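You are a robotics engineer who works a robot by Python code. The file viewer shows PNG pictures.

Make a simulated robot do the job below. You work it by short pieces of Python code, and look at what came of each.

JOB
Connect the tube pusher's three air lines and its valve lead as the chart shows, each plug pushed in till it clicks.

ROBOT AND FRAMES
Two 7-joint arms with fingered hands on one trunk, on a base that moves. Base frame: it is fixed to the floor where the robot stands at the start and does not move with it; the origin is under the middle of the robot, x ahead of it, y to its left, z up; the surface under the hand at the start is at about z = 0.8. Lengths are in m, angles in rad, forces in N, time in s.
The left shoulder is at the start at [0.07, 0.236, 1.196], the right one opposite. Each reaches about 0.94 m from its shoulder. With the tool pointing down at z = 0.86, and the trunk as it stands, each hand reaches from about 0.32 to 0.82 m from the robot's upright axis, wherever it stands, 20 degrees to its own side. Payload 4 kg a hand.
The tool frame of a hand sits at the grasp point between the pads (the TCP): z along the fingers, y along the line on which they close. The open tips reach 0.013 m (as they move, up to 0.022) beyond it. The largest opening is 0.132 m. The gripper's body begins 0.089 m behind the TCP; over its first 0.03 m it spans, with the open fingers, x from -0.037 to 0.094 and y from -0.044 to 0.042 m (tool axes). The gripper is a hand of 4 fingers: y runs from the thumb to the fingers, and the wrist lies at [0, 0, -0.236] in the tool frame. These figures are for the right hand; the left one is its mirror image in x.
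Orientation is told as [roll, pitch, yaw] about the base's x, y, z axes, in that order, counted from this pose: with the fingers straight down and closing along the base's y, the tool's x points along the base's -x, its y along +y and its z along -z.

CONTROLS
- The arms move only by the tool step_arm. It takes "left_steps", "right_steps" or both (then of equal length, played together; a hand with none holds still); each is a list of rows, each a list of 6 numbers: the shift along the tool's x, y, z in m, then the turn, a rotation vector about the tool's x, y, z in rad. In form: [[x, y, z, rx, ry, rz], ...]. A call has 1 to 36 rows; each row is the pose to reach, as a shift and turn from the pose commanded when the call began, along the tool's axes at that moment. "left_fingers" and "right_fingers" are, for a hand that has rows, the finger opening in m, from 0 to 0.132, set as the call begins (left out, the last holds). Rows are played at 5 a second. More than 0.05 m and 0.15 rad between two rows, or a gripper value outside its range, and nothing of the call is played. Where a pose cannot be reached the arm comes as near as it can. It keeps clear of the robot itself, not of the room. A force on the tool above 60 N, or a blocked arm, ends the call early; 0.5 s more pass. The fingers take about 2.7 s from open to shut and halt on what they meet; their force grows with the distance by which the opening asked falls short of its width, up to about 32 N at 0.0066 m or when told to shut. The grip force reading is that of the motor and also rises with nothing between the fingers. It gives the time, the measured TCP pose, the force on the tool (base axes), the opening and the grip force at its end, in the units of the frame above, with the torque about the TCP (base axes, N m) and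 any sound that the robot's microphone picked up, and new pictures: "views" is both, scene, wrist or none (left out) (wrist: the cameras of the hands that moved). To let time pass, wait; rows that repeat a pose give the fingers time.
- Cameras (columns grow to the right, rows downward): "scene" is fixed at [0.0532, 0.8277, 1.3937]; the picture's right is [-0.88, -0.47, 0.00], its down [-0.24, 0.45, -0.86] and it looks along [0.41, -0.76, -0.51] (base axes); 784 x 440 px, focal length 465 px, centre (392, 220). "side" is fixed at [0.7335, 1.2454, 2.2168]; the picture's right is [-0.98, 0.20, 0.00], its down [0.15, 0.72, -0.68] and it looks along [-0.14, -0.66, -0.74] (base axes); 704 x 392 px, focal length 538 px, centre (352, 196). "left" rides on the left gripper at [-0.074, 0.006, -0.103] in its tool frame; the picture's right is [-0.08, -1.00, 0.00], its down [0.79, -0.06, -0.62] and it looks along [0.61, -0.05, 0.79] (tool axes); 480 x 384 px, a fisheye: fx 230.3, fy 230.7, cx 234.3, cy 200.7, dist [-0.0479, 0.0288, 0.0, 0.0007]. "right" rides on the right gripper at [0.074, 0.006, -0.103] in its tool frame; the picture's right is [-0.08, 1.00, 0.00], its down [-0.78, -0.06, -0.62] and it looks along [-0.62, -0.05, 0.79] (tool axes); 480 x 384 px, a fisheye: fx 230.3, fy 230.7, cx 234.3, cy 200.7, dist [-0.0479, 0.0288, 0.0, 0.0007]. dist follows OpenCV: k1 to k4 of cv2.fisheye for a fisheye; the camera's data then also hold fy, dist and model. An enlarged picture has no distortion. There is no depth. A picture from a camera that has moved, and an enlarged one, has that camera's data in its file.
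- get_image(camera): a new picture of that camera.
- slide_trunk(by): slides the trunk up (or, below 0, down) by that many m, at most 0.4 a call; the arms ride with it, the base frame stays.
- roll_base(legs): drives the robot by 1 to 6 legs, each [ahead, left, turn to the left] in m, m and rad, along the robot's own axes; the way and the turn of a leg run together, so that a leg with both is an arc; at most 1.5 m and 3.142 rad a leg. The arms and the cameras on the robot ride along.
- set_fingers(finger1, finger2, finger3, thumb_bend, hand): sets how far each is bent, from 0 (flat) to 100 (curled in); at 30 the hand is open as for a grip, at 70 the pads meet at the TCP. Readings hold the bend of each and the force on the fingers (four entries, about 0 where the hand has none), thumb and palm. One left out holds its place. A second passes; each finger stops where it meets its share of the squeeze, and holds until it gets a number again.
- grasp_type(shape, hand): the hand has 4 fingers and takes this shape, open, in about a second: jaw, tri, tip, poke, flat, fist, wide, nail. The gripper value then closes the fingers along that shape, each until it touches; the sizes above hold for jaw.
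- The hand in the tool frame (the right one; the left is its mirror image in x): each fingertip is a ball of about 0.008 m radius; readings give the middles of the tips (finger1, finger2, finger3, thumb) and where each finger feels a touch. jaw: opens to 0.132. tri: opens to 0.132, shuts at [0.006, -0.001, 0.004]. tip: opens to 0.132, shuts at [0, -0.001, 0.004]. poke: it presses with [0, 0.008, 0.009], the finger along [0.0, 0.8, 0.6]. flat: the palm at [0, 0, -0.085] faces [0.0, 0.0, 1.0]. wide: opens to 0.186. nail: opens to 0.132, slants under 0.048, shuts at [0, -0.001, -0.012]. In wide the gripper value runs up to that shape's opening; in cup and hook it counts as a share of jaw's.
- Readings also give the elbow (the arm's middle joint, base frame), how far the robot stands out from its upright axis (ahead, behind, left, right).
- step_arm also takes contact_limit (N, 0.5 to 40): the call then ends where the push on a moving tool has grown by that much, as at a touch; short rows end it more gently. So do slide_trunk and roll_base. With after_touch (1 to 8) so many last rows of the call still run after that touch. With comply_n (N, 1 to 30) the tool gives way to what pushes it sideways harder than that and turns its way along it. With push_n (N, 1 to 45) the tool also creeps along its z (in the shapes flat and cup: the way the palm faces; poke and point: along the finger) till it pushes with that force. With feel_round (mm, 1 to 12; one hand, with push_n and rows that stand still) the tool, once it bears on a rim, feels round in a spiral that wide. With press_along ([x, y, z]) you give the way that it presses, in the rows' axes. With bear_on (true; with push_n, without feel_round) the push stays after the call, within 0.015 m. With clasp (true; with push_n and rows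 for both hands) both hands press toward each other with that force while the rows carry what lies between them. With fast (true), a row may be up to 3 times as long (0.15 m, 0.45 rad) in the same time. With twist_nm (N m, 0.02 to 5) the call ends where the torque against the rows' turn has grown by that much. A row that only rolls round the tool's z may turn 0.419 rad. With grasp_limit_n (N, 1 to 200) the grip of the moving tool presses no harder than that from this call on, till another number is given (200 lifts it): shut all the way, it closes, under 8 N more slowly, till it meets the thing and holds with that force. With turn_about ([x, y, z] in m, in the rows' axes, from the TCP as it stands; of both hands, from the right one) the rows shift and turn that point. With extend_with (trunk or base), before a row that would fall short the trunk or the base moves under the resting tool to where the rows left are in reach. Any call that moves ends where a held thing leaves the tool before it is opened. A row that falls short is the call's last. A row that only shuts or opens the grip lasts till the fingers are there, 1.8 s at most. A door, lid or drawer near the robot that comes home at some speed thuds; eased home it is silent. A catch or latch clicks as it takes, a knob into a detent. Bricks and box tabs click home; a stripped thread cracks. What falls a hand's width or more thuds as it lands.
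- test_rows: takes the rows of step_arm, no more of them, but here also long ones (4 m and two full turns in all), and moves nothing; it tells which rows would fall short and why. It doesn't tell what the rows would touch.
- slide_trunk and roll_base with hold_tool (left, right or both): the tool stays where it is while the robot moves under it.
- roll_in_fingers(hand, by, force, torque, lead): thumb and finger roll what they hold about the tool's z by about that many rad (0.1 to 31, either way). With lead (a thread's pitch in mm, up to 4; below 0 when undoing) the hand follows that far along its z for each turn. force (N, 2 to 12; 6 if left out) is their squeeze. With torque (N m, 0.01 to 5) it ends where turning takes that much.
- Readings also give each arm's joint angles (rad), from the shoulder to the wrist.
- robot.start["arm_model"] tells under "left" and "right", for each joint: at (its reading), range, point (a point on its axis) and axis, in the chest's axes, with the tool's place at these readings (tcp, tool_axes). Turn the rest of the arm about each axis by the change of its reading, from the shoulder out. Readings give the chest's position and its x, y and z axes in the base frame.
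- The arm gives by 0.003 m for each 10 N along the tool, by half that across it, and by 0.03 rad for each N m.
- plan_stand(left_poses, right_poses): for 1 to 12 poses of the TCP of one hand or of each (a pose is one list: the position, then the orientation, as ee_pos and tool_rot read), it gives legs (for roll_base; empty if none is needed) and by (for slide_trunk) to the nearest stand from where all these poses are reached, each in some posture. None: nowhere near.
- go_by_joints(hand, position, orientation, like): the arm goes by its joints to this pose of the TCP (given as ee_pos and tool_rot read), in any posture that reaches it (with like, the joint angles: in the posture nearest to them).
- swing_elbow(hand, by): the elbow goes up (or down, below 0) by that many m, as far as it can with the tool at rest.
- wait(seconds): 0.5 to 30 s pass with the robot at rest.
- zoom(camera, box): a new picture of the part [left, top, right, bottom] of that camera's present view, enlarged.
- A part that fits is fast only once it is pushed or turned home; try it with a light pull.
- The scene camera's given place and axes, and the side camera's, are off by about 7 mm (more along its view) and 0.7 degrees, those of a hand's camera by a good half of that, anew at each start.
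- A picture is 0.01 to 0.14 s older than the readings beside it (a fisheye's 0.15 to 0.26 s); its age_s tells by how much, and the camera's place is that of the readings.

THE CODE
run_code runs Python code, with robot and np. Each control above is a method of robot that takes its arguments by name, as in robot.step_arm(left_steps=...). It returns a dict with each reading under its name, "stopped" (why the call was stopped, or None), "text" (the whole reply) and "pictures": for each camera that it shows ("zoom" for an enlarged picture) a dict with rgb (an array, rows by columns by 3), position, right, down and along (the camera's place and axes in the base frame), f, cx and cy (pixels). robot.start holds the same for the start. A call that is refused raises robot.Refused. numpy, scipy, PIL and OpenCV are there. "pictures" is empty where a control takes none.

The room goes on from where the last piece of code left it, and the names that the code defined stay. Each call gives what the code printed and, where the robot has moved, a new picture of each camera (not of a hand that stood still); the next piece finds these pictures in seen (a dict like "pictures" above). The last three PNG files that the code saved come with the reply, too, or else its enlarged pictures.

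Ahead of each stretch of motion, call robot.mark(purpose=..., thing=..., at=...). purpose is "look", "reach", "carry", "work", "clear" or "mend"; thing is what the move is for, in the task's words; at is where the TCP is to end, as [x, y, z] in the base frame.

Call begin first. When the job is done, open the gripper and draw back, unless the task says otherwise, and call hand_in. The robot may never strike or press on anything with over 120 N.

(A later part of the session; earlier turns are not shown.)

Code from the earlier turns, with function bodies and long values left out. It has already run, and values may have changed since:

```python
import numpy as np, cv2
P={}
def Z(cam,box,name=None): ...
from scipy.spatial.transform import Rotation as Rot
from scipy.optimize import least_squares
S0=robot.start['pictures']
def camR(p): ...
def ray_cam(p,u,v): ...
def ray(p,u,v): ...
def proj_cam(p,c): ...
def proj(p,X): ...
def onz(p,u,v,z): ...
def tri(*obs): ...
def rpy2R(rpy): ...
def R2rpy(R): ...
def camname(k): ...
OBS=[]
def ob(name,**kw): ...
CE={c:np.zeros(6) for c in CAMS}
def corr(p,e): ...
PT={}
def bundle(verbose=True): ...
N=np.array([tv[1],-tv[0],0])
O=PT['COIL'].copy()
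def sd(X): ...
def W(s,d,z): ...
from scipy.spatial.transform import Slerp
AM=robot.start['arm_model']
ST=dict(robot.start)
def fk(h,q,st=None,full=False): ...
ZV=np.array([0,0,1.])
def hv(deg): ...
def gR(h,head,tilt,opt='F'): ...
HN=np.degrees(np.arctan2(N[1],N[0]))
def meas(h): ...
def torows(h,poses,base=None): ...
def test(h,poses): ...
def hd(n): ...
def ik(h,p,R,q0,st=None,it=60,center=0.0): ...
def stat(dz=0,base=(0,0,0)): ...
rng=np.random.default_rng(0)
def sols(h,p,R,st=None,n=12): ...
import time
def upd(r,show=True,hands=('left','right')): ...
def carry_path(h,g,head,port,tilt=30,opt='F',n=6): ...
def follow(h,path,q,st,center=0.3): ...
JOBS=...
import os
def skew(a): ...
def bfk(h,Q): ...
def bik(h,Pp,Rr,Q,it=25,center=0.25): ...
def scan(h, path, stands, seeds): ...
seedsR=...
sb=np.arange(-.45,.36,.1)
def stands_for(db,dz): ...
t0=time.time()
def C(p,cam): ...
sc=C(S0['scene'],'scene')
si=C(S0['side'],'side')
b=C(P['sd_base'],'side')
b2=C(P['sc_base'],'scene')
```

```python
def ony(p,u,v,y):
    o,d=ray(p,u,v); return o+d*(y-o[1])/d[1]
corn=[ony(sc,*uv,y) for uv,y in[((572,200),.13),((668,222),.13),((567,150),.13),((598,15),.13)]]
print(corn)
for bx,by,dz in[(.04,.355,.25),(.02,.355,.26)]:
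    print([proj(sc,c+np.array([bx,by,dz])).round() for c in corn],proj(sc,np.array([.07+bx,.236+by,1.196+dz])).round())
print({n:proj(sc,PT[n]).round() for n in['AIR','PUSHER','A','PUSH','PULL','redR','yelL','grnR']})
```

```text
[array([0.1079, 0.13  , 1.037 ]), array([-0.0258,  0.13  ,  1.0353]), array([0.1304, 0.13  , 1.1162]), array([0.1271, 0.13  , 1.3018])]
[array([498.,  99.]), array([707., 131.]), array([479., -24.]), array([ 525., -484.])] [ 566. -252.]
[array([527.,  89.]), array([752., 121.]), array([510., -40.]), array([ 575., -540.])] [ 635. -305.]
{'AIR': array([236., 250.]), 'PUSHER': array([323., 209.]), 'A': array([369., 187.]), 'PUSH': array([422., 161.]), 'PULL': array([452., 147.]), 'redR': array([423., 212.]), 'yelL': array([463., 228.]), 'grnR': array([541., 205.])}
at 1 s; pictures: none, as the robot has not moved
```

```python
robot.mark(purpose='reach',thing='red air line plug',at=[float(x) for x in PT['redR']])
r=upd(robot.slide_trunk(by=0.25))
r=upd(robot.roll_base(legs=[[0.04,0.355,0.0]])); print(r['robot x, y, heading'],r['chest position'],r['chest axes'],r['trunk travel left (down, up)'])
CMD={h:meas(h) for h in('left','right')}
H='right'; TILT=28
pre=PT['redR']+np.array([0,0,.07])-0.02*hv(hd('redR')); Rg=gR(H,hd('redR'),TILT,'R')
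qt,e,m=ik(H,pre,Rg,[0.14,0.27,-0.65,1.35,0.92,-1.36,-0.61],center=.3); print(qt,e,m)
q0=np.array(ST['right_joint angles'])
for u in np.linspace(0,1,9):
    X,Rt,pts,_=fk(H,q0+(qt-q0)*u,full=True); print(sd(X),Rt[:,2].round(2),'elbow',sd(pts[3]))
test(H,[(pre,Rg),(PT['redR'],Rg),(pre,Rg),(PT['PULL']-.08*N,gR(H,HN,TILT,'R')),(PT['PULL']-.016*N,gR(H,HN,TILT,'R'))])
```

```text
t 4.5 stopped: None
left pos [0.4625, 0.1553, 1.3569] sd [ 0.1241 -0.1872  1.3569] rot [-0.001, 0.002, 0.0] F [0.7, -0.3, 0.4] M [-0.01, -0.01, -0.01] open 0.1316 grip 0.1
   q [2.382, 0.569, -1.902, 1.939, -1.464, 0.67, -1.85] ff [0.1, 0.0, 0.0, 0.0, 0.1, 0.0]
right pos [0.534, -0.2876, 1.3534] sd [-0.2857 -0.0046  1.3534] rot [0.0, 0.0, 0.001] F [0.1, -1.0, 0.2] M [-0.03, -0.03, 0.02] open 0.1316 grip 0.0
   q [-0.592, 2.555, 0.735, 1.688, -1.314, 0.738, 0.855] ff [0.0, 0.1, 0.0, 0.0, 0.0, 0.0]
t 7.4 stopped: None
left pos [0.5003, 0.5158, 1.3576] sd [ 0.4822 -0.2431  1.3576] rot [-0.001, 0.0, 0.0] F [0.5, 0.6, -0.9] M [0.0, -0.02, 0.0] open 0.1316 grip 0.1
   q [2.382, 0.569, -1.902, 1.939, -1.464, 0.672, -1.852] ff [0.0, 0.0, 0.1, 0.1, 0.1, 0.0]
right pos [0.5733, 0.0738, 1.3534] sd [ 0.0737 -0.0593  1.3534] rot [0.0, 0.0, 0.001] F [0.2, 0.4, -0.3] M [0.0, -0.01, -0.02] open 0.1316 grip 0.0
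   q [-0.592, 2.555, 0.735, 1.688, -1.316, 0.74, 0.855] ff [0.0, 0.0, 0.0, 0.1, 0.0, 0.1]
[0.0433, 0.3647, -0.005] [0.0441, 0.3612, 1.444] [[1.0, -0.001, -0.0034], [0.001, 1.0, -0.0006], [0.0034, 0.0006, 1.0]] [-0.923, 0.017]
[-0.082   0.5749 -0.4255  1.7523  0.6084 -1.6278 -0.2058] 3.4599489120271505e-07 0.37936151375130645
[ 0.073  -0.0644  1.3559] [-0. -0. -1.] elbow [-0.1156 -0.2949  1.6813]
[-0.0022  0.0251  1.3392] [ 0.32  0.05 -0.95] elbow [-0.1945 -0.3161  1.6443]
[-0.0812  0.0915  1.3189] [ 0.59  0.02 -0.8 ] elbow [-0.2584 -0.3436  1.5886]
[-0.1612  0.1286  1.2871] [ 0.78 -0.1  -0.62] elbow [-0.3023 -0.3736  1.5179]
[-0.2325  0.1318  1.2346] [ 0.83 -0.3  -0.47] elbow [-0.3228 -0.4028  1.4372]
[-0.278   0.1006  1.156 ] [ 0.74 -0.52 -0.43] elbow [-0.3182 -0.4282  1.3528]
[-0.2773  0.0391  1.0565] [ 0.55 -0.66 -0.51] elbow [-0.2887 -0.4482  1.2715]
[-0.2146 -0.0448  0.9547] [ 0.3  -0.66 -0.69] elbow [-0.2366 -0.4624  1.2002]
[-0.0881 -0.1426  0.8799] [ 0.04 -0.47 -0.88] elbow [-0.166  -0.4713  1.1448]
right right hand would fall short: row 1, 2, 3, 4, 5 (row 1: joint 1, 2 at its end (1 is at the shoulder); short by 0.133 m and 0.401 rad; another posture of the arm reaches the last pose; with extend_with the robot looks for a place from which the rows are in reach)
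right fingertips at the last pose, as now bent (base frame): [[0.492, -0.325, 0.838], [0.512, -0.33, 0.848], [0.531, -0.335, 0.859], [0.473, -0.474, 0.849]]
at 7 s; pictures: scene, right, left, side
```

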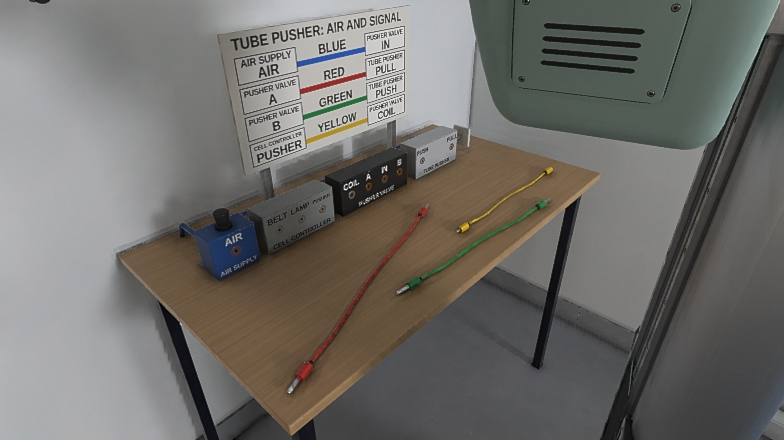

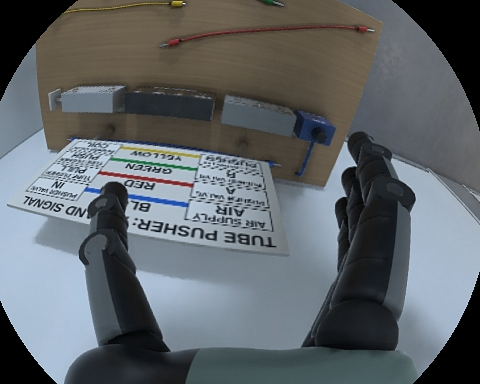

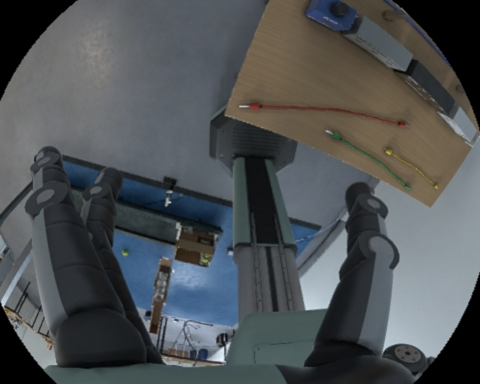

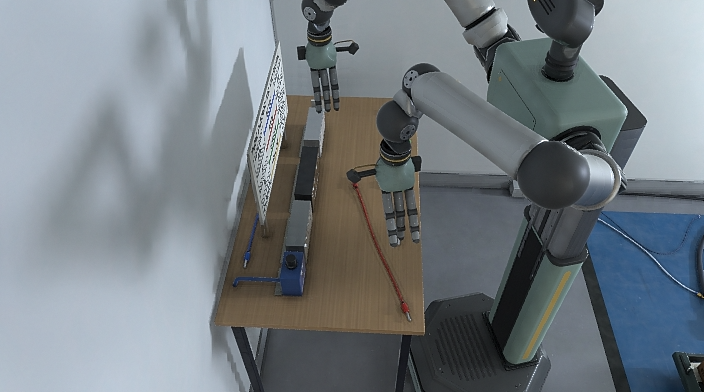

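```python
P['r_top']=seen['right']; P['l_top']=seen['left']
Z('right',[40,70,200,170],'r_top1'); Z('right',[190,70,350,190],'r_top2'); Z('right',[140,0,240,70],'r_top3')
r=test(H,[(np.array([.45,-.05,1.1]),gR(H,-30,10,'R'))]); print([k for k in r.keys()])
rg=np.array(AM[H]['range'])
for hgt,back in[(.1,.0),(.2,.0),(.3,0.0)]:
  for head,tl in[(-86,28),(-70,20),(-50,10)]:
    p=PT['redR']+np.array([0,0,hgt]); R=gR(H,head,tl,'R')
    Q=rng.uniform(rg[:,0],rg[:,1],(300,7)); Cc=np.array(ST['chest axes']).T; cp=np.array(ST['chest position'])
    Q,e,m,pts=bik(H,np.tile(Cc.T@(p-cp),(300,1)),np.tile(Cc.T@R,(300,1,1)),Q,it=50,center=0.0)
    best=[]
    for q,mm in zip(Q[(e<1e-3)&(m>.1)],m[(e<1e-3)&(m>.1)]):
        X=bfk(H,q0+(q-q0)*np.linspace(0,1,11)[:,None])[0]@Cc.T+cp
        best.append((((X-O)@N).max(),mm,q))
    best.sort(key=lambda x:x[0]); print(hgt,head,[(round(b[0],3),round(b[1],2),b[2].round(2)) for b in best[:1]])
```

```text
r_top1 1.67 times; it has an f, cx and cy of its own {'position': array([0.499 , 0.0789, 1.4573]), 'right': array([ 0.0804,  0.9967, -0.0003]), 'down': array([ 0.7863, -0.0633,  0.6146]), 'along': array([ 0.6125, -0.0497, -0.7889]), 'f': 385.5, 'cx': 538.0, 'cy': 446.5, 'age_s': 0.209}
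r_top2 2.40 times; it has an f, cx and cy of its own {'position': array([0.499 , 0.0789, 1.4573]), 'right': array([ 0.0804,  0.9967, -0.0003]), 'down': array([ 0.7863, -0.0633,  0.6146]), 'along': array([ 0.6125, -0.0497, -0.7889]), 'f': 552.9, 'cx': 123.2, 'cy': 453.8, 'age_s': 0.209}
r_top3 2.97 times; it has an f, cx and cy of its own {'position': array([0.499 , 0.0789, 1.4573]), 'right': array([ 0.0804,  0.9967, -0.0003]), 'down': array([ 0.7863, -0.0633,  0.6146]), 'along': array([ 0.6125, -0.0497, -0.7889]), 'f': 683.6, 'cx': 444.9, 'cy': 922.0, 'age_s': 0.209}
right every row is in reach
right fingertips at the last pose, as now bent (base frame): [[0.466, 0.024, 1.093], [0.486, 0.012, 1.096], [0.506, 0.001, 1.1], [0.411, -0.116, 1.098]]
['stopped', 'text', 'every row is in reach', 'right fingertips at the last pose, as now bent (base frame)', 'pictures']
0.1 -86 [(np.float64(-0.041), np.float64(0.11), array([ 1.53,  0.75, -2.45,  1.76, -1.09, -0.47,  2.57]))]
0.1 -70 [(np.float64(-0.038), np.float64(0.13), array([ 1.57,  0.96, -2.44,  1.85, -0.89, -0.52,  2.07]))]
0.1 -50 [(np.float64(-0.037), np.float64(0.23), array([ 1.54,  1.15, -2.34,  1.82, -0.78, -0.36,  1.47]))]
0.2 -86 [(np.float64(-0.05), np.float64(0.12), array([ 1.79,  0.86, -2.44,  1.99, -1.29, -0.4 ,  2.63]))]
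0.2 -70 [(np.float64(-0.047), np.float64(0.11), array([ 1.87,  1.08, -2.46,  2.06, -1.14, -0.45,  2.15]))]
0.2 -50 [(np.float64(-0.045), np.float64(0.13), array([ 1.92,  1.26, -2.44,  2.02, -1.04, -0.3 ,  1.55]))]
0.3 -86 [(np.float64(-0.063), np.float64(0.14), array([-0.96,  2.31,  0.54,  2.16, -1.33, -0.19,  2.66]))]
0.3 -70 [(np.float64(-0.062), np.float64(0.13), array([-0.91,  2.03,  0.61,  2.2 , -1.33, -0.26,  2.2 ]))]
0.3 -50 [(np.float64(-0.062), np.float64(0.11), array([-0.97,  1.79,  0.8 ,  2.14, -1.36, -0.17,  1.61]))]
at 7 s; pictures: scene, side, 039_zoom.png, 040_zoom.png, 041_zoom.png
```

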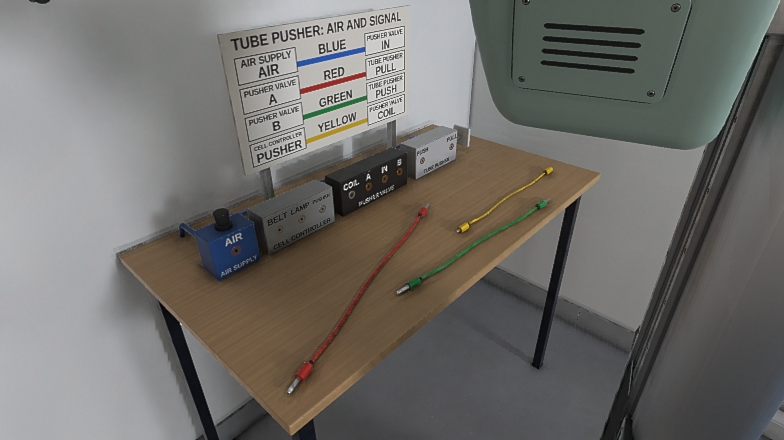

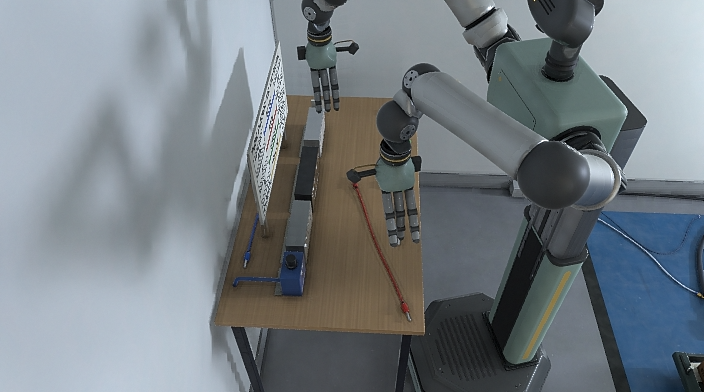

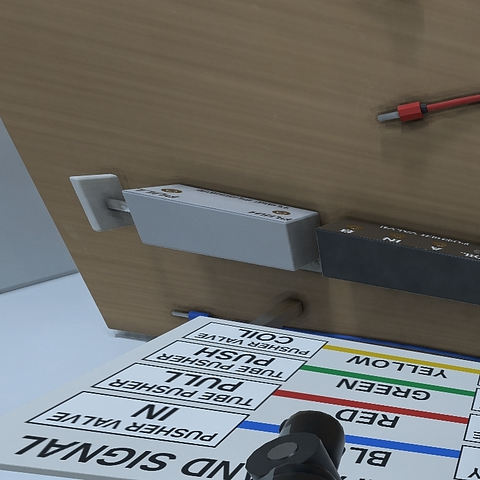

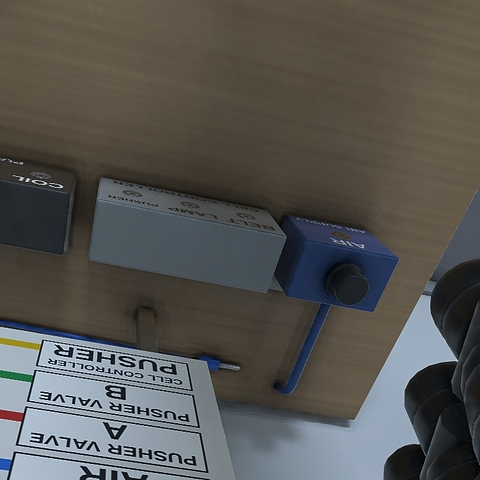

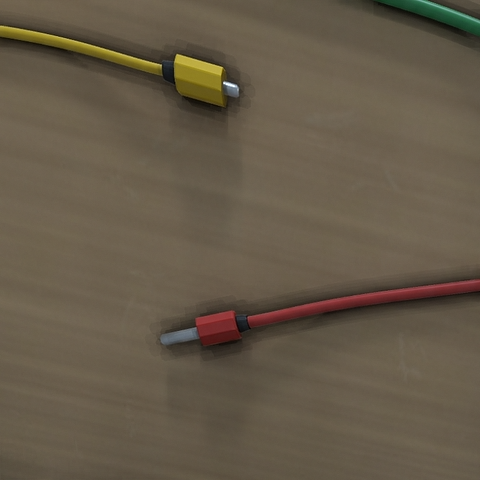

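```python
ob('redR',r_top3=(218,328)); ob('redRt',r_top3=(160,340)); ob('yelL',r_top3=(201,80)); ob('yelLt',r_top3=(240,91))
ob('aTFL',r_top2=(399,257)); ob('aTFR',r_top2=(292,240)); ob('aTBL',r_top2=(372,311)); ob('cTBR',r_top2=(89,260)); ob('cTBL',r_top2=(268,292)); ob('bluLt',r_top2=(241,368))
ob('pTFR',r_top1=(122,193)); ob('pTBR',r_top1=(142,243)); ob('pTBL',r_top1=(294,271)); ob('PULL',r_top1=(172,191)); ob('PUSH',r_top1=(282,213)); ob('AIR',r_top2=(342,234)); ob('bluRt',r_top1=(172,313))
bundle()
for n in['redR','redRt','PULL','A','pBFL']: print(n,PT[n],sd(PT[n]))
HANDPTS=np.array([[0,0,.013],[.03,.111,-.005],[-.03,.111,-.005],[0,-.085,.005],[.094,0,-.1],[-.04,0,-.1]])
def jpath(qa,qb,n=11):
    X,Rt,pts,_=bfk(H,qa+(qb-qa)*np.linspace(0,1,n)[:,None]); hp=(X[:,None]+np.einsum('nij,kj->nki',Rt,HANDPTS))@Cc.T+cp; X=X@Cc.T+cp
    return X,hp
pre=PT['redR']+np.array([0,0,.07])-0.01*hv(hd('redR')); Rg=gR(H,hd('redR'),TILT,'R')
Q=rng.uniform(rg[:,0],rg[:,1],(600,7))
Q,e,m,pts=bik(H,np.tile(Cc.T@(pre-cp),(600,1)),np.tile(Cc.T@Rg,(600,1,1)),Q,it=50,center=0.0)
ok=(e<1e-3)&(m>.2); Q=Q[ok]; m=m[ok]; o=np.argsort(Q[:,2]); 
for i in o[::max(1,len(o)//16)]:
    X,hp=jpath(q0,Q[i]); print(Q[i].round(2),round(m[i],2),'maxd',((hp-O)@N).max().round(3),'len',np.linalg.norm(np.diff(X,axis=0),axis=1).sum().round(2),'elb',(pts[ok][i,3]).round(2))
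```

```text
rms 0.8262493264031734 [('aTFR', 'r_top2', np.float64(6.6)), ('redL', 's1', np.float64(2.0)), ('cTBR', 'sc_box1', np.float64(1.7)), ('cTBL', 'sc_box1', np.float64(1.4)), ('grnL', 's1', np.float64(1.3)), ('yelLt', 'r_top3', np.float64(1.2))]
scene [-0.0001 -0.0011  0.0074 -0.0124  0.0033  0.0054]
side [-0.0005 -0.0066  0.0026 -0.0035 -0.0021  0.0008]
left [-0.0007  0.0002  0.0088  0.0051  0.      0.0014]
right [-0.0003  0.0009  0.0024  0.0025  0.0014 -0.0026]
redR [ 0.4526 -0.0813  0.8093] [-0.1071 -0.1362  0.8093]
redRt [ 0.4559 -0.1246  0.8091] [-0.1482 -0.1219  0.8091]
PULL [ 0.5089 -0.4051  0.8508] [-0.4058  0.0012  0.8508]
A [ 0.597  -0.0681  0.8507] [-0.0574 -0.      0.8507]
pBFL [ 0.5504 -0.2491  0.8019] [-0.2443  0.0013  0.8019]
[ 1.41  0.74 -2.36  1.68 -1.09 -0.52  2.53] 0.21 maxd 0.03 len 0.96 elb [ 0.33 -0.45 -0.06]
[ 1.33  0.79 -2.23  1.67 -1.15 -0.57  2.49] 0.32 maxd 0.032 len 0.94 elb [ 0.32 -0.46 -0.08]
[ 1.23  0.84 -2.05  1.65 -1.22 -0.64  2.43] 0.25 maxd 0.035 len 0.94 elb [ 0.3  -0.48 -0.1 ]
[-0.01  0.57 -0.53  1.68  1.06 -1.63 -0.59] 0.38 maxd 0.174 len 1.03 elb [ 0.09 -0.41 -0.3 ]
[-0.06  0.57 -0.45  1.72  0.79 -1.62 -0.38] 0.39 maxd 0.164 len 0.98 elb [ 0.08 -0.41 -0.3 ]
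[-0.08  0.57 -0.41  1.74  0.67 -1.61 -0.29] 0.39 maxd 0.16 len 0.96 elb [ 0.07 -0.41 -0.3 ]
[-0.11  0.56 -0.36  1.75  0.52 -1.61 -0.17] 0.4 maxd 0.154 len 0.93 elb [ 0.06 -0.41 -0.3 ]
[-0.11  0.56 -0.33  1.76  0.44 -1.61 -0.11] 0.4 maxd 0.152 len 0.92 elb [ 0.06 -0.41 -0.3 ]
[-0.12  0.55 -0.32  1.76  0.4  -1.61 -0.09] 0.4 maxd 0.151 len 0.92 elb [ 0.06 -0.41 -0.3 ]
[-0.13  0.55 -0.28  1.77  0.25 -1.61  0.02] 0.4 maxd 0.146 len 0.9 elb [ 0.06 -0.41 -0.3 ]
[-0.14  0.51 -0.16  1.77 -0.16 -1.6   0.32] 0.4 maxd 0.131 len 0.88 elb [ 0.05 -0.4  -0.31]
[-0.14  0.5  -0.12  1.76 -0.33 -1.61  0.45] 0.4 maxd 0.125 len 0.87 elb [ 0.06 -0.4  -0.31]
[-0.13  0.49 -0.1   1.76 -0.41 -1.61  0.51] 0.4 maxd 0.122 len 0.87 elb [ 0.06 -0.4  -0.31]
[-0.11  0.48 -0.06  1.74 -0.62 -1.61  0.67] 0.4 maxd 0.114 len 0.87 elb [ 0.06 -0.39 -0.31]
[-0.09  0.46 -0.03  1.72 -0.81 -1.62  0.81] 0.39 maxd 0.106 len 0.88 elb [ 0.07 -0.39 -0.31]
[-0.07  0.45 -0.01  1.7  -0.94 -1.62  0.91] 0.38 maxd 0.102 len 0.88 elb [ 0.08 -0.39 -0.31]
[-0.06  0.44  0.    1.69 -1.01 -1.63  0.96] 0.38 maxd 0.1 len 0.89 elb [ 0.08 -0.38 -0.31]
[-0.02  0.42  0.03  1.65 -1.25 -1.64  1.16] 0.21 maxd 0.092 len 0.91 elb [ 0.09 -0.38 -0.32]
at 7 s; pictures: none, as the robot has not moved
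```

```python
OBS=[o for o in OBS if not(o[0]=='aTFR' and o[1]=='r_top2')]; bundle(False)
res=[]
for z in(1.0,1.1,1.2):
 for x,y in[(.45,-.05),(.42,0.0),(.40,-.08)]:
  for head,tl in[(-10,0),(-35,10),(-60,15)]:
    p=np.array([x,y,z]); R=gR(H,head,tl,'R'); n=80
    Q=np.array([0,.9,-.3,1.8,-.5,-1,.5])+rng.normal(0,.5,(n,7)); Q=np.clip(Q,rg[:,0],rg[:,1])
    Q,e,m,pts=bik(H,np.tile(Cc.T@(p-cp),(n,1)),np.tile(Cc.T@R,(n,1,1)),Q,it=30,center=0.0)
    for q,mm in zip(Q[(e<1e-3)&(m>.25)],m[(e<1e-3)&(m>.25)]):
        if q[1]>1.3 or abs(q[2])>1.4: continue
        X,hp=jpath(q0,q); L=np.linalg.norm(np.diff(X,axis=0),axis=1).sum()+np.linalg.norm(p-pre)
        res.append((L,((hp-O)@N).max(),p,head,tl,q,mm))
res=[r for r in res if r[1]<0.05]; res.sort(key=lambda r:r[0])
seenk=set()
for r in res:
    k=(tuple(r[2]),r[3])
    if k in seenk: continue
    seenk.add(k); print(round(r[0],3),round(r[1],3),r[2],r[3],r[4],r[5].round(2),round(r[6],2))
```

```text
at 7 s; pictures: none, as the robot has not moved
```

```python
# follow the straight line offline, with the elbow sinking as it goes
p0_,R0_=meas(H); q=q0.copy(); sl=Slerp([0,1],Rot.from_matrix([R0_,Rg])); chain=[q0]
for u in np.linspace(0,1,21)[1:]:
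    p=p0_+(pre-p0_)*u; R=sl(u).as_matrix()
    Q,e,m,pts=bik(H,(Cc.T@(p-cp))[None],(Cc.T@R)[None],q[None],it=14,center=0.35); q=Q[0]; chain.append(q)
    print(round(u,2),q.round(2),e.round(4),m.round(2),pts[0,3].round(2))
for path in ([(np.array([.45,-.05,1.1]),gR(H,-10,0,'R')),(np.array([.45,-.08,.92]),gR(H,-30,10,'R')),(pre,Rg)],
             [(np.array([.42,-.15,1.1]),gR(H,-30,10,'R')),(np.array([.42,-.15,.92]),gR(H,-60,20,'R')),(pre,Rg)],
             [(np.array([.48,-.05,1.0]),gR(H,0,15,'R')),(np.array([.46,-.08,.9]),gR(H,-10,28,'R')),(pre,Rg)]):
    test(H,path+[(PT['redR'],Rg),(pre,Rg),(PT['PULL']-.08*N,gR(H,HN,TILT,'R')),(PT['PULL']-.016*N,gR(H,HN,TILT,'R'))])
```

```text
0.05 [-0.64  2.5   0.77  1.74 -1.31  0.64  0.96] [0.] [0.07] [ 0.26 -0.43  0.22]
0.1 [-0.64  2.47  0.73  1.82 -1.26  0.57  1.08] [0.] [0.1] [ 0.25 -0.43  0.22]
0.15 [-0.64  2.44  0.7   1.88 -1.22  0.5   1.2 ] [0.] [0.12] [ 0.25 -0.44  0.21]
0.2 [-0.66  2.42  0.67  1.94 -1.18  0.42  1.31] [0.] [0.14] [ 0.25 -0.45  0.2 ]
0.25 [-0.68  2.41  0.65  1.99 -1.16  0.35  1.41] [0.] [0.16] [ 0.26 -0.45  0.2 ]
0.3 [-0.71  2.39  0.62  2.02 -1.13  0.27  1.5 ] [0.] [0.17] [ 0.26 -0.46  0.19]
0.35 [-0.75  2.39  0.6   2.05 -1.11  0.19  1.6 ] [0.] [0.18] [ 0.26 -0.46  0.18]
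0.4 [-0.79  2.38  0.58  2.07 -1.09  0.11  1.69] [0.] [0.18] [ 0.27 -0.46  0.17]
0.45 [-0.84  2.39  0.55  2.09 -1.07  0.04  1.78] [0.] [0.18] [ 0.28 -0.46  0.16]
0.5 [-0.89  2.39  0.53  2.09 -1.05 -0.03  1.87] [0.] [0.17] [ 0.29 -0.46  0.15]
0.55 [-0.95  2.41  0.51  2.09 -1.03 -0.09  1.96] [0.] [0.16] [ 0.3  -0.46  0.14]
0.6 [-1.    2.43  0.48  2.08 -1.   -0.15  2.05] [0.] [0.13] [ 0.31 -0.45  0.12]
0.65 [-1.06  2.46  0.45  2.06 -0.96 -0.2   2.14] [0.] [0.09] [ 0.32 -0.44  0.11]
0.7 [-1.15  2.45  0.48  2.03 -0.98 -0.26  2.21] [0.0001] [0.] [ 0.33 -0.45  0.09]
0.75 [-1.15  2.57  0.34  2.   -0.85 -0.26  2.35] [0.0106] [0.] [ 0.35 -0.42  0.1 ]
0.8 [-1.15  2.57  0.33  1.97 -0.83 -0.29  2.44] [0.0526] [0.] [ 0.35 -0.42  0.1 ]
0.85 [-1.15  2.57  0.32  1.93 -0.81 -0.31  2.53] [0.0945] [0.] [ 0.35 -0.42  0.09]
0.9 [-1.15  2.57  0.31  1.9  -0.8  -0.34  2.61] [0.1374] [0.] [ 0.35 -0.42  0.09]
0.95 [-1.15  2.57  0.3   1.86 -0.79 -0.35  2.7 ] [0.1819] [0.] [ 0.35 -0.42  0.09]
1.0 [-1.15  2.57  0.31  1.82 -0.78 -0.37  2.79] [0.2284] [0.] [ 0.35 -0.42  0.09]
right right hand would fall short: row 2, 3, 4, 5, 6, 7 (row 2: joint 1 at its end (1 is at the shoulder); short by 0.014 m and 0.035 rad; another posture of the arm reaches the last pose; with extend_with the robot looks for a place from which the rows are in reach)
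right fingertips at the last pose, as now bent (base frame): [[0.493, -0.326, 0.837], [0.512, -0.332, 0.847], [0.532, -0.337, 0.858], [0.473, -0.476, 0.848]]
right every row is in reach
right fingertips at the last pose, as now bent (base frame): [[0.493, -0.326, 0.837], [0.512, -0.332, 0.847], [0.532, -0.337, 0.858], [0.473, -0.476, 0.848]]
right right hand would fall short: row 2, 3, 4, 5, 6, 7 (row 2: joint 1 at its end (1 is at the shoulder); short by 0.04 m and 0.105 rad; another posture of the arm reaches the last pose; with extend_with the robot looks for a place from which the rows are in reach)
right fingertips at the last pose, as now bent (base frame): [[0.493, -0.326, 0.837], [0.512, -0.332, 0.847], [0.532, -0.337, 0.858], [0.473, -0.476, 0.848]]
at 7 s; pictures: scene, side
```

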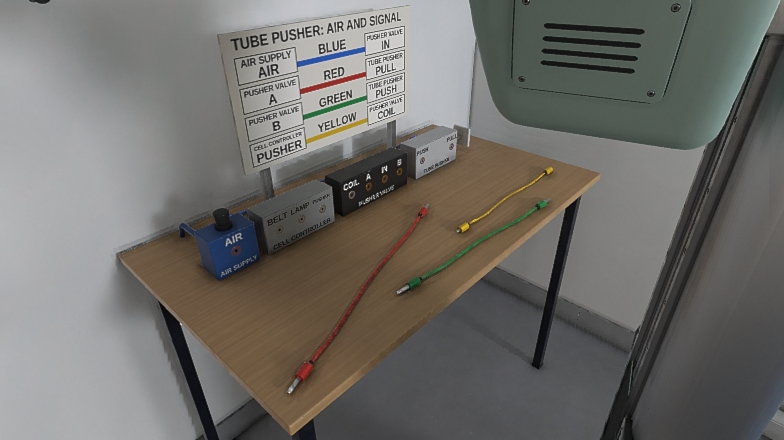

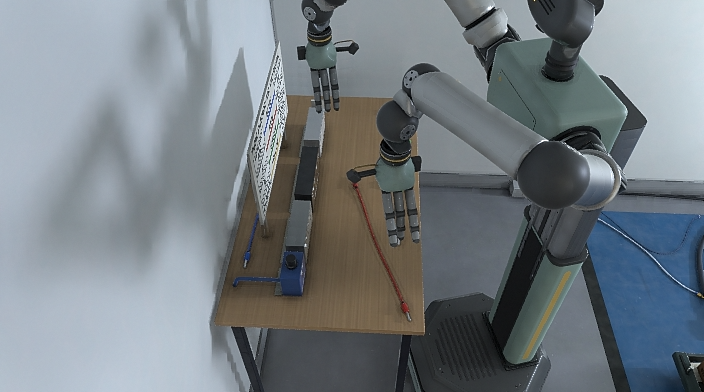

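```python
from scipy.interpolate import PchipInterpolator
from scipy.spatial.transform import RotationSpline
def spline(h,keys,vmax=0.04,wmax=0.13,start=None,nmin=2):
    ks=[start or CMD[h]]+list(keys); ps=np.array([k[0] for k in ks]); Rs=Rot.from_matrix([k[1] for k in ks])
    c=np.maximum(np.linalg.norm(np.diff(ps,axis=0),axis=1)/vmax,(Rs[1:]*Rs[:-1].inv()).magnitude()/wmax); t=np.r_[0,np.cumsum(np.maximum(c,1e-3))]
    fp=PchipInterpolator(t,ps); fr=Slerp(t,Rs)
    for n in range(max(nmin,int(np.ceil(t[-1]))),200):
        w=np.ones(n)
        if n>=5: w[0]=w[-1]=0.45; w[1]=w[-2]=0.8
        u=np.clip(np.r_[0,np.cumsum(w)]/w.sum()*t[-1],0,t[-1]); pp=fp(u); rr=fr(u)
        if np.linalg.norm(np.diff(pp,axis=0),axis=1).max()<min(0.049,vmax*1.2) and (rr[1:]*rr[:-1].inv()).magnitude().max()<min(0.147,wmax*1.2): break
    return [(pp[i],rr[i].as_matrix()) for i in range(1,n+1)]
def run(h,poses,fingers=None,show=True,check=True,**kw):
    assert len(poses)<=36,len(poses)
    rows=torows(h,poses)
    if check:
        t=robot.test_rows(**{h+'_steps':rows})
        if 'every row is in reach' not in t['text']: print('NOT RUN',t['text'][:400]); raise RuntimeError('reach')
    a={h+'_steps':rows}
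    if fingers is not None: a[h+'_fingers']=fingers
    r=robot.step_arm(**a,**kw); upd(r,show,(h,))
    if r['stopped'] or any(k in kw for k in('push_n','comply_n')): CMD[h]=meas(h)
    else: CMD[h]=poses[-1]
    if show:
        ex=[l for l in r['text'].split('\n') if not l.startswith(('left_','right_','time','trunk travel','robot x','stands out','chest'))]
        print('   tips',r[h+'_fingertips'],ex); p,R=meas(h); print('   err',(p-poses[-1][0])*1000,Rot.from_matrix(R@poses[-1][1].T).as_rotvec())
    return r
pre=PT['redR']+np.array([0,0,.06])-0.004*hv(hd('redR')); Rg=gR(H,hd('redR'),TILT,'R')
path=spline(H,[(np.array([.43,-.14,1.1]),gR(H,-30,10,'R')),(np.array([.43,-.14,.94]),gR(H,-60,20,'R')),(pre,Rg)])
print(len(path)); t=test(H,path)
if 'every row' in t['text']:
    upd(robot.grasp_type(shape='tip',hand='right'),False)
    r=run(H,path,fingers=0.04)
```

```text
19
right every row is in reach
right fingertips at the last pose, as now bent (base frame): [[0.523, -0.055, 0.855], [0.524, -0.076, 0.866], [0.526, -0.096, 0.877], [0.376, -0.086, 0.867]]
t 13.4 stopped: None
right pos [0.4511, -0.0788, 0.8712] sd [-0.1051 -0.1383  0.8712] rot [-0.003, -0.486, -1.492] F [0.0, 0.2, 0.4] M [-0.02, -0.03, 0.01] open 0.042 grip 0.2
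   q [0.644, 0.908, -1.194, 1.593, -1.459, -0.958, 2.169] ff [0.0, 0.0, 0.0, 0.0, 0.1, 0.0]
   tips [[0.0227, 0.1027, -0.0136], [0.0002, 0.0276, 0.0049], [-0.0233, 0.1034, -0.0125], [-0.0001, -0.0304, 0.0028]] ["right joints allow a turn about the tool's z of: [0.698, -5.411]"]
   err [-1.3507 -1.1258  2.3851] [0.0025 0.0029 0.0009]
at 13 s; pictures: scene, right, side
```

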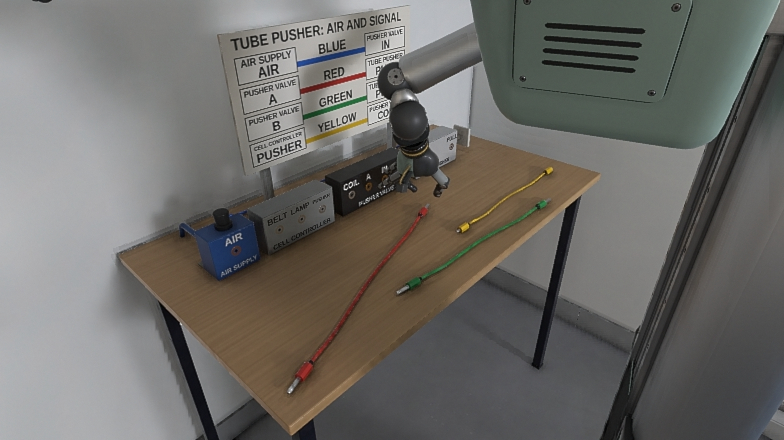

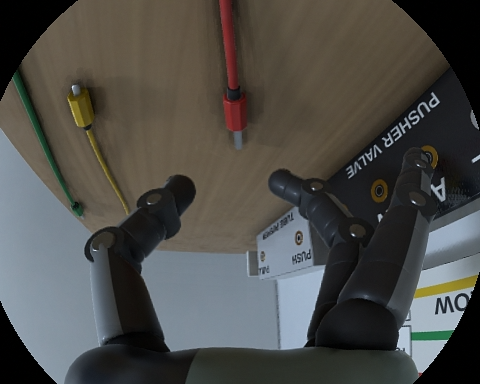

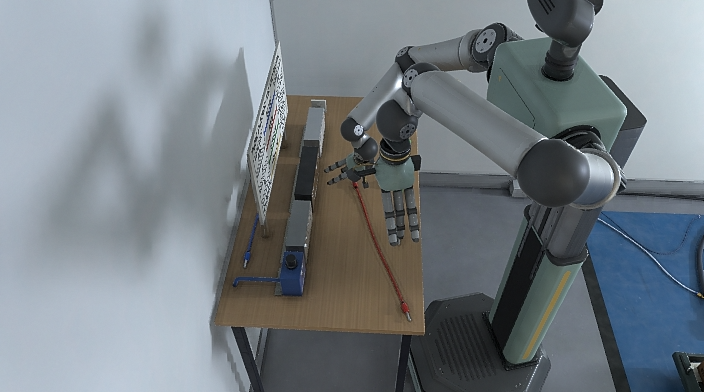

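```python
def ZD(cam,X,half,name=None):
    # zoom centred on a world point, half-size in px of the plain picture
    base=seen[cam] if cam in('left','right') else S0[cam]
    u,v=proj(C(base,cam),X); asp=1 if cam in('left','right') else 1.78
    W_,H_=base['rgb'].shape[1],base['rgb'].shape[0]
    box=[max(0,u-half*asp),max(0,v-half),min(W_,u+half*asp),min(H_,v+half)]
    r=robot.zoom(camera=cam,box=[int(round(b)) for b in box]); p=r['pictures']['zoom']; p['tool']=meas(cam) if cam in('left','right') else None
    if name: P[name]=p
    print(name,'f',p['f'],'expected at',proj(C(p,cam),X).round(1)); return p
ZD('right',PT['redR']+.008*hv(-86),45,'r_a1')
ZD('right',PT['PUSH'],45,'r_a2')
ZD('right',(PT['IN']+PT['B'])/2,50,'r_a3')
for n in['redR','redRt']: print(n,proj(C(P['r_a1'],'right'),PT[n]))
for n in['PUSH','PULL','pBFL','pTFL','pBFR','pTFR']: print(n,proj(C(P['r_a2'],'right'),PT[n]))
for n in['IN','B']: print(n,proj(C(P['r_a3'],'right'),PT[n]))
```

```text
r_a1 f 1027.9 expected at [238.2 263.3]
r_a2 f 1029.2 expected at [212.4 216.8]
r_a3 f 723.4 expected at [195.1 237. ]
redR [235.6695 223.9768]
redRt [248.5504 400.8519]
PUSH [212.3585 216.8279]
PULL [ 42.9577 299.3395]
pBFL [231.6194  37.6413]
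pTFL [294.5931 353.3907]
pBFR [ 12.8633 201.8076]
pTFR [ 32.871  414.6631]
IN [288.9897 190.982 ]
B [122.033  272.8503]
at 13 s; pictures: 053_zoom.png, 054_zoom.png, 055_zoom.png
```

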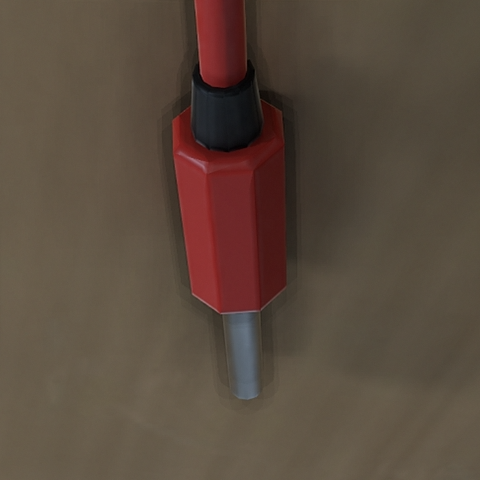

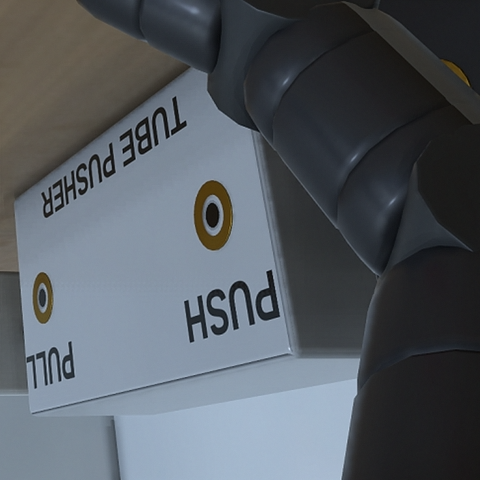

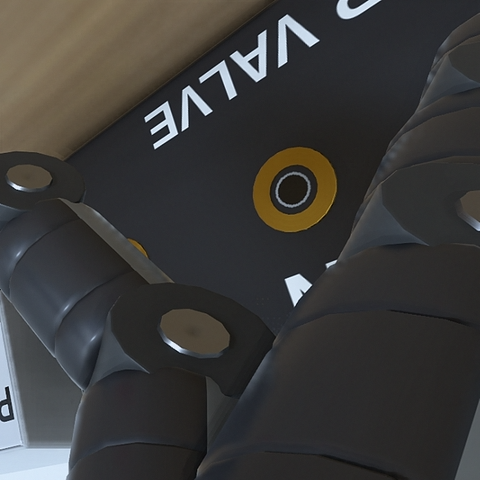

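```python
ob('PUSH',r_a2=(212.5,215)); ob('PULL',r_a2=(42,297.5)); ob('IN',r_a3=(294,189)); ob('pTFL',r_a2=(291,353)); ob('pTFR',r_a2=(31,412)); ob('pBFR',r_a2=(15,201))
ob('redRt',r_a1=(246,392))
bundle()
def octv(c,head,pitch,w,L,end,k,roll=0):
    a=hv(head)*np.cos(pitch)+ZV*np.sin(pitch); l=np.cross(ZV,hv(head)); u=np.cross(a,l); ang=np.radians(22.5+45*k)+roll; r=w/2/np.cos(np.pi/8)
    return c+a*end*L/2+r*(np.cos(ang)*u+np.sin(ang)*l)   # k=0: top-left, -1: top-right, 1: side-left, -2: side-right
p=C(P['r_a1'],'right')
V=[(-1,-1,(206,171)),(-1,0,(256,169)),(1,-1,(222,312)),(1,0,(261,310)),(-1,-2,(174,156)),(-1,1,(283,149)),(1,-2,(191,295)),(1,1,(286,287))]
def f(x): return np.r_[np.ravel([proj(p,octv(x[:3],x[3],0,x[4],x[5],e,k))-uv for e,k,uv in V]),(x[2]-PT['redR'][2])/0.0003]
s=least_squares(f,np.r_[PT['redR'],-86,.016,.03],x_scale=[1e-3]*3+[1,1e-3,1e-3]); print(s.x,s.fun.round(1)); print(PT['redR'],PT['redRt'],hd('redR'),np.linalg.norm(PT['redRt']-s.x[:3]))
for n in['PUSH','PULL','IN','A','pBFL','pBFR','vBFL']: print(n,PT[n],sd(PT[n]))
ZD('right',meas(H)[0],75,'r_a4')
pp,RR=meas(H)
print([proj(C(P['r_a4'],'right'),pp+RR@np.array(t)) for t in ST['right_fingertips']])
Z('scene',[380,150,470,230],'sc_a')
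```

```text
rms 0.598835824602843 [('redL', 's1', np.float64(2.1)), ('pTFL', 'sc_box2', np.float64(1.6)), ('cTBR', 'sc_box1', np.float64(1.6)), ('pBFR', 'sc_box2', np.float64(1.3)), ('grnL', 's1', np.float64(1.3)), ('cTBL', 'sc_box1', np.float64(1.3))]
scene [ 0.001   0.      0.006  -0.0118  0.0013  0.0073]
side [ 0.0006 -0.0082  0.0004 -0.0048 -0.0029  0.0015]
left [-0.0013 -0.0003  0.0087  0.0063 -0.0001  0.0012]
right [ 0.0004  0.0012  0.0032  0.0022  0.0013 -0.0029]
[  0.4536  -0.08     0.8086 -85.7118   0.0148   0.0267] [ 1.4  3.7 -2.7  2.2 -1.1  1.  -1.1  0.3  0.7 -2.3  1.  -3.6  1.9 -1.4 -0.1  0.  -0. ]
[ 0.4534 -0.0808  0.8086] [ 0.4567 -0.124   0.8082] -85.64420036213197 0.04407693833327648
PUSH [ 0.5447 -0.273   0.8504] [-0.2688  0.002   0.8504]
PULL [ 0.5097 -0.4046  0.8504] [-0.4051  0.0019  0.8504]
IN [ 0.583  -0.1231  0.8512] [-0.1141  0.0006  0.8512]
A [ 0.5976 -0.0669  0.8509] [-0.0561  0.0003  0.8509]
pBFL [ 0.5513 -0.2485  0.8018] [-0.2435  0.002   0.8018]
pBFR [ 0.5038 -0.4292  0.8017] [-0.4303  0.0024  0.8017]
vBFL [0.6229 0.0175 0.8018] [0.0319 0.0031 0.8018]
r_a4 f 667.7 expected at [238.3 246.6]
[array([941.7038, 128.9622]), array([382.108 , 222.0478]), array([799.0759, 352.9732]), array([ 80.973 , 248.2171])]
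sc_a 5.50 times; it has an f, cx and cy of its own {'position': array([0.0532, 0.8277, 1.3937]), 'right': array([-0.8805, -0.4741,  0.    ]), 'down': array([-0.2432,  0.4517, -0.8584]), 'along': array([ 0.407 , -0.7558, -0.513 ]), 'f': 2556.0, 'cx': 210.5, 'cy': 385.0, 'age_s': 0.073}
at 13 s; pictures: 056_zoom.png, 057_zoom.png
```

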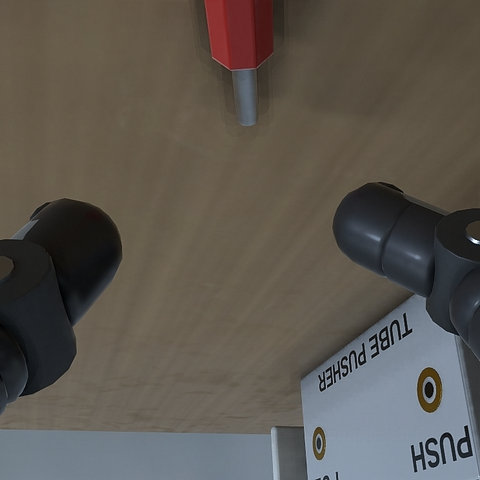

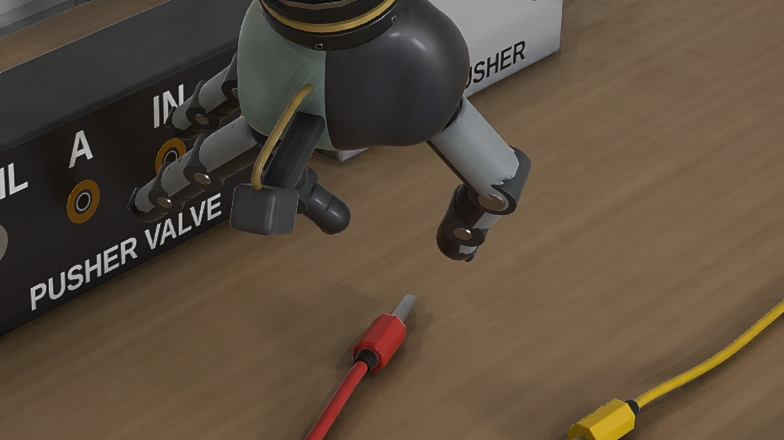

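```python
PINCH=np.array([0,-0.0013,0.004]); ZT=0.801
def gRr(head,tilt=None,roll=0):
    # roll>0 lifts the spare fingers (left side) for the right hand with the camera behind
    return Rot.from_rotvec(hv(head)*np.radians(roll)).as_matrix()@gR('right',head,TILT if tilt is None else tilt,'R')
def at(G,R): return (np.array(G)-R@PINCH,R)
def off(h=H): return meas(h)[0]-CMD[h][0]
cR=np.array([0.4535,-0.0805,0.8086]); hR=-85.7
Rg=gRr(hR,roll=2); G=cR-0.005*hv(hR); G[2]=ZT+0.008
print('spare z',[ (at(G,Rg)[0]+Rg@np.array(t)).round(4) for t in ST['right_fingertips']])
robot.mark(purpose='reach',thing='red air line plug',at=[float(x) for x in at(G,Rg)[0]])
r=run(H,spline(H,[at(G+[0,0,.008],Rg)],vmax=.02),fingers=0.03)
ZD('right',G,60,'r_b1')
```

```text
spare z [array([ 0.5545, -0.0395,  0.8175]), array([ 0.482 , -0.0736,  0.8091]), array([ 0.5575, -0.0805,  0.8381]), array([ 0.4241, -0.0772,  0.8091])]
t 14.5 stopped: None
right pos [0.4526, -0.0726, 0.8219] sd [-0.0988 -0.1384  0.8219] rot [0.037, -0.492, -1.513] F [-0.4, 0.9, -0.1] M [0.01, 0.01, 0.02] open 0.0302 grip 0.0
   q [0.637, 0.864, -1.309, 1.487, -1.201, -0.977, 2.035] ff [0.0, 0.0, 0.0, 0.0, 0.0, 0.0]
   tips [[0.0234, 0.1022, -0.0132], [-0.0004, 0.021, 0.0029], [-0.0237, 0.102, -0.0134], [0.0001, -0.0244, 0.0037]] ["right joints allow a turn about the tool's z of: [4.363, -5.585]"]
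   err [-1.5569  0.9533  1.325 ] [-0.0038  0.002   0.0001]
r_b1 f 701.5 expected at [222.3 494.5]
at 14 s; pictures: scene, right, side, 060_zoom.png
```

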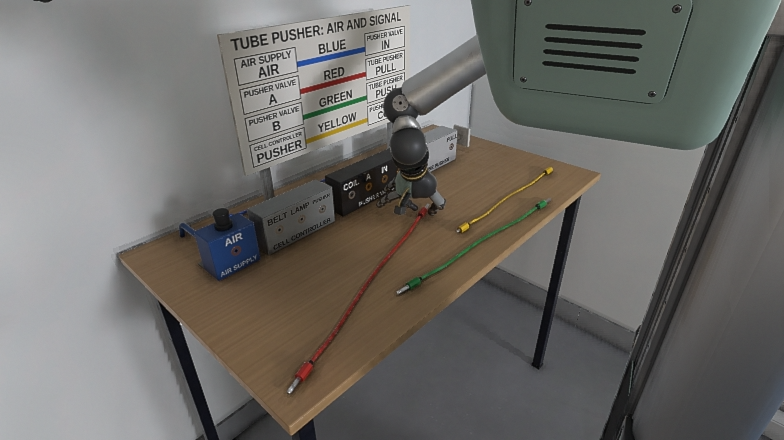

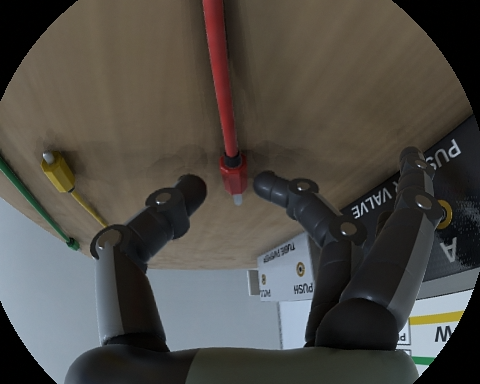

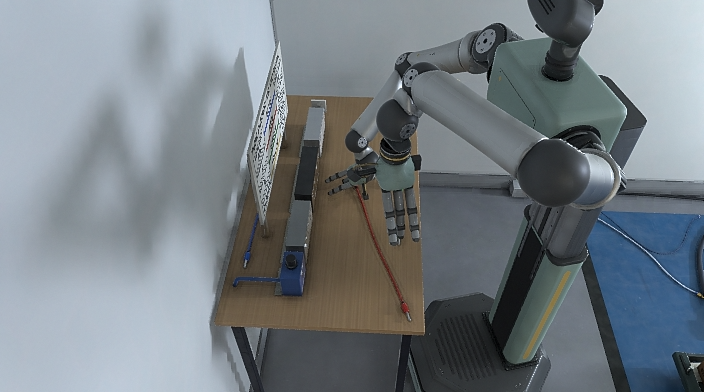

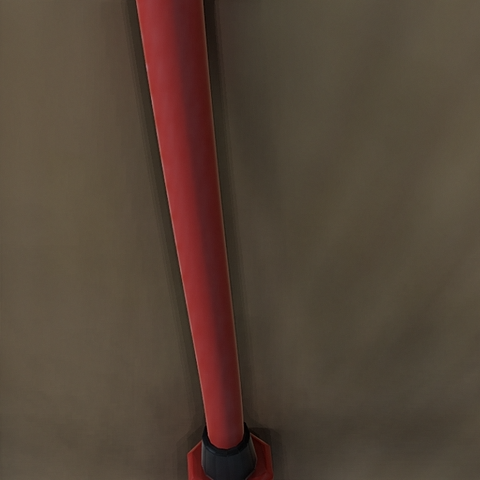

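```python
MOUNT={}
for h in('left','right'):
    p0_=np.array(robot.start[h+'_ee_pos']); R0_=rpy2R(robot.start[h+'_tool_rot']); MOUNT[h]=(R0_.T@(S0[h]['position']-p0_),R0_.T@camR(S0[h]))
def nowcam(cam):
    if cam not in MOUNT: return S0[cam]
    p,R=meas(cam); q=dict(S0[cam]); q['position']=p+R@MOUNT[cam][0]; Rc=R@MOUNT[cam][1]; q['right'],q['down'],q['along']=Rc.T; return q
def ZD(cam,X,half,name=None):
    base=nowcam(cam); u,v=proj(C(base,cam),X); asp=1 if cam in MOUNT else 1.78
    W_,H_=base['rgb'].shape[1],base['rgb'].shape[0]
    box=[max(0,u-half*asp),max(0,v-half),min(W_,u+half*asp),min(H_,v+half)]
    r=robot.zoom(camera=cam,box=[int(round(b)) for b in box]); p=r['pictures']['zoom']; p['tool']=meas(cam) if cam in MOUNT else None
    if name: P[name]=p
    print(name,'f',p['f'],'expected at',proj(C(p,cam),X).round(1)); return p
p=C(ZD('right',G,45,'r_b1'),'right')
print([(e,k,proj(p,octv(cR,hR,0,.0152,.028,e,k)).round()) for e in(-1,1) for k in(-2,-1,0,1)],proj(p,cR+.043*hv(hR)))
pp,RR=meas(H); print([proj(p,pp+RR@np.array(t)) for t in ST['right_fingertips']])
ZD('scene',G,35,'sc_b1')
print(nowcam('right')['position'],P['r_b1']['position'])
```

```text
r_b1 f 1161.3 expected at [229.3 246.9]
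[(-1, -2, array([153., 232.])), (-1, -1, array([197., 264.])), (-1, 0, array([257., 259.])), (-1, 1, array([296., 219.])), (1, -2, array([183., 348.])), (1, -1, array([220., 376.])), (1, 0, array([269., 372.])), (1, 1, array([302., 337.]))] [254.1675 408.4874]
[array([1451.9729,  121.0114]), array([425.0476, 312.5172]), array([1202.7829,  533.5541]), array([ 11.9558, 329.5937])]
sc_b1 f 2921.1 expected at [391.9 219.6]
[0.448  0.0423 0.8782] [0.449  0.0419 0.8784]
at 14 s; pictures: 062_zoom.png, 063_zoom.png
```

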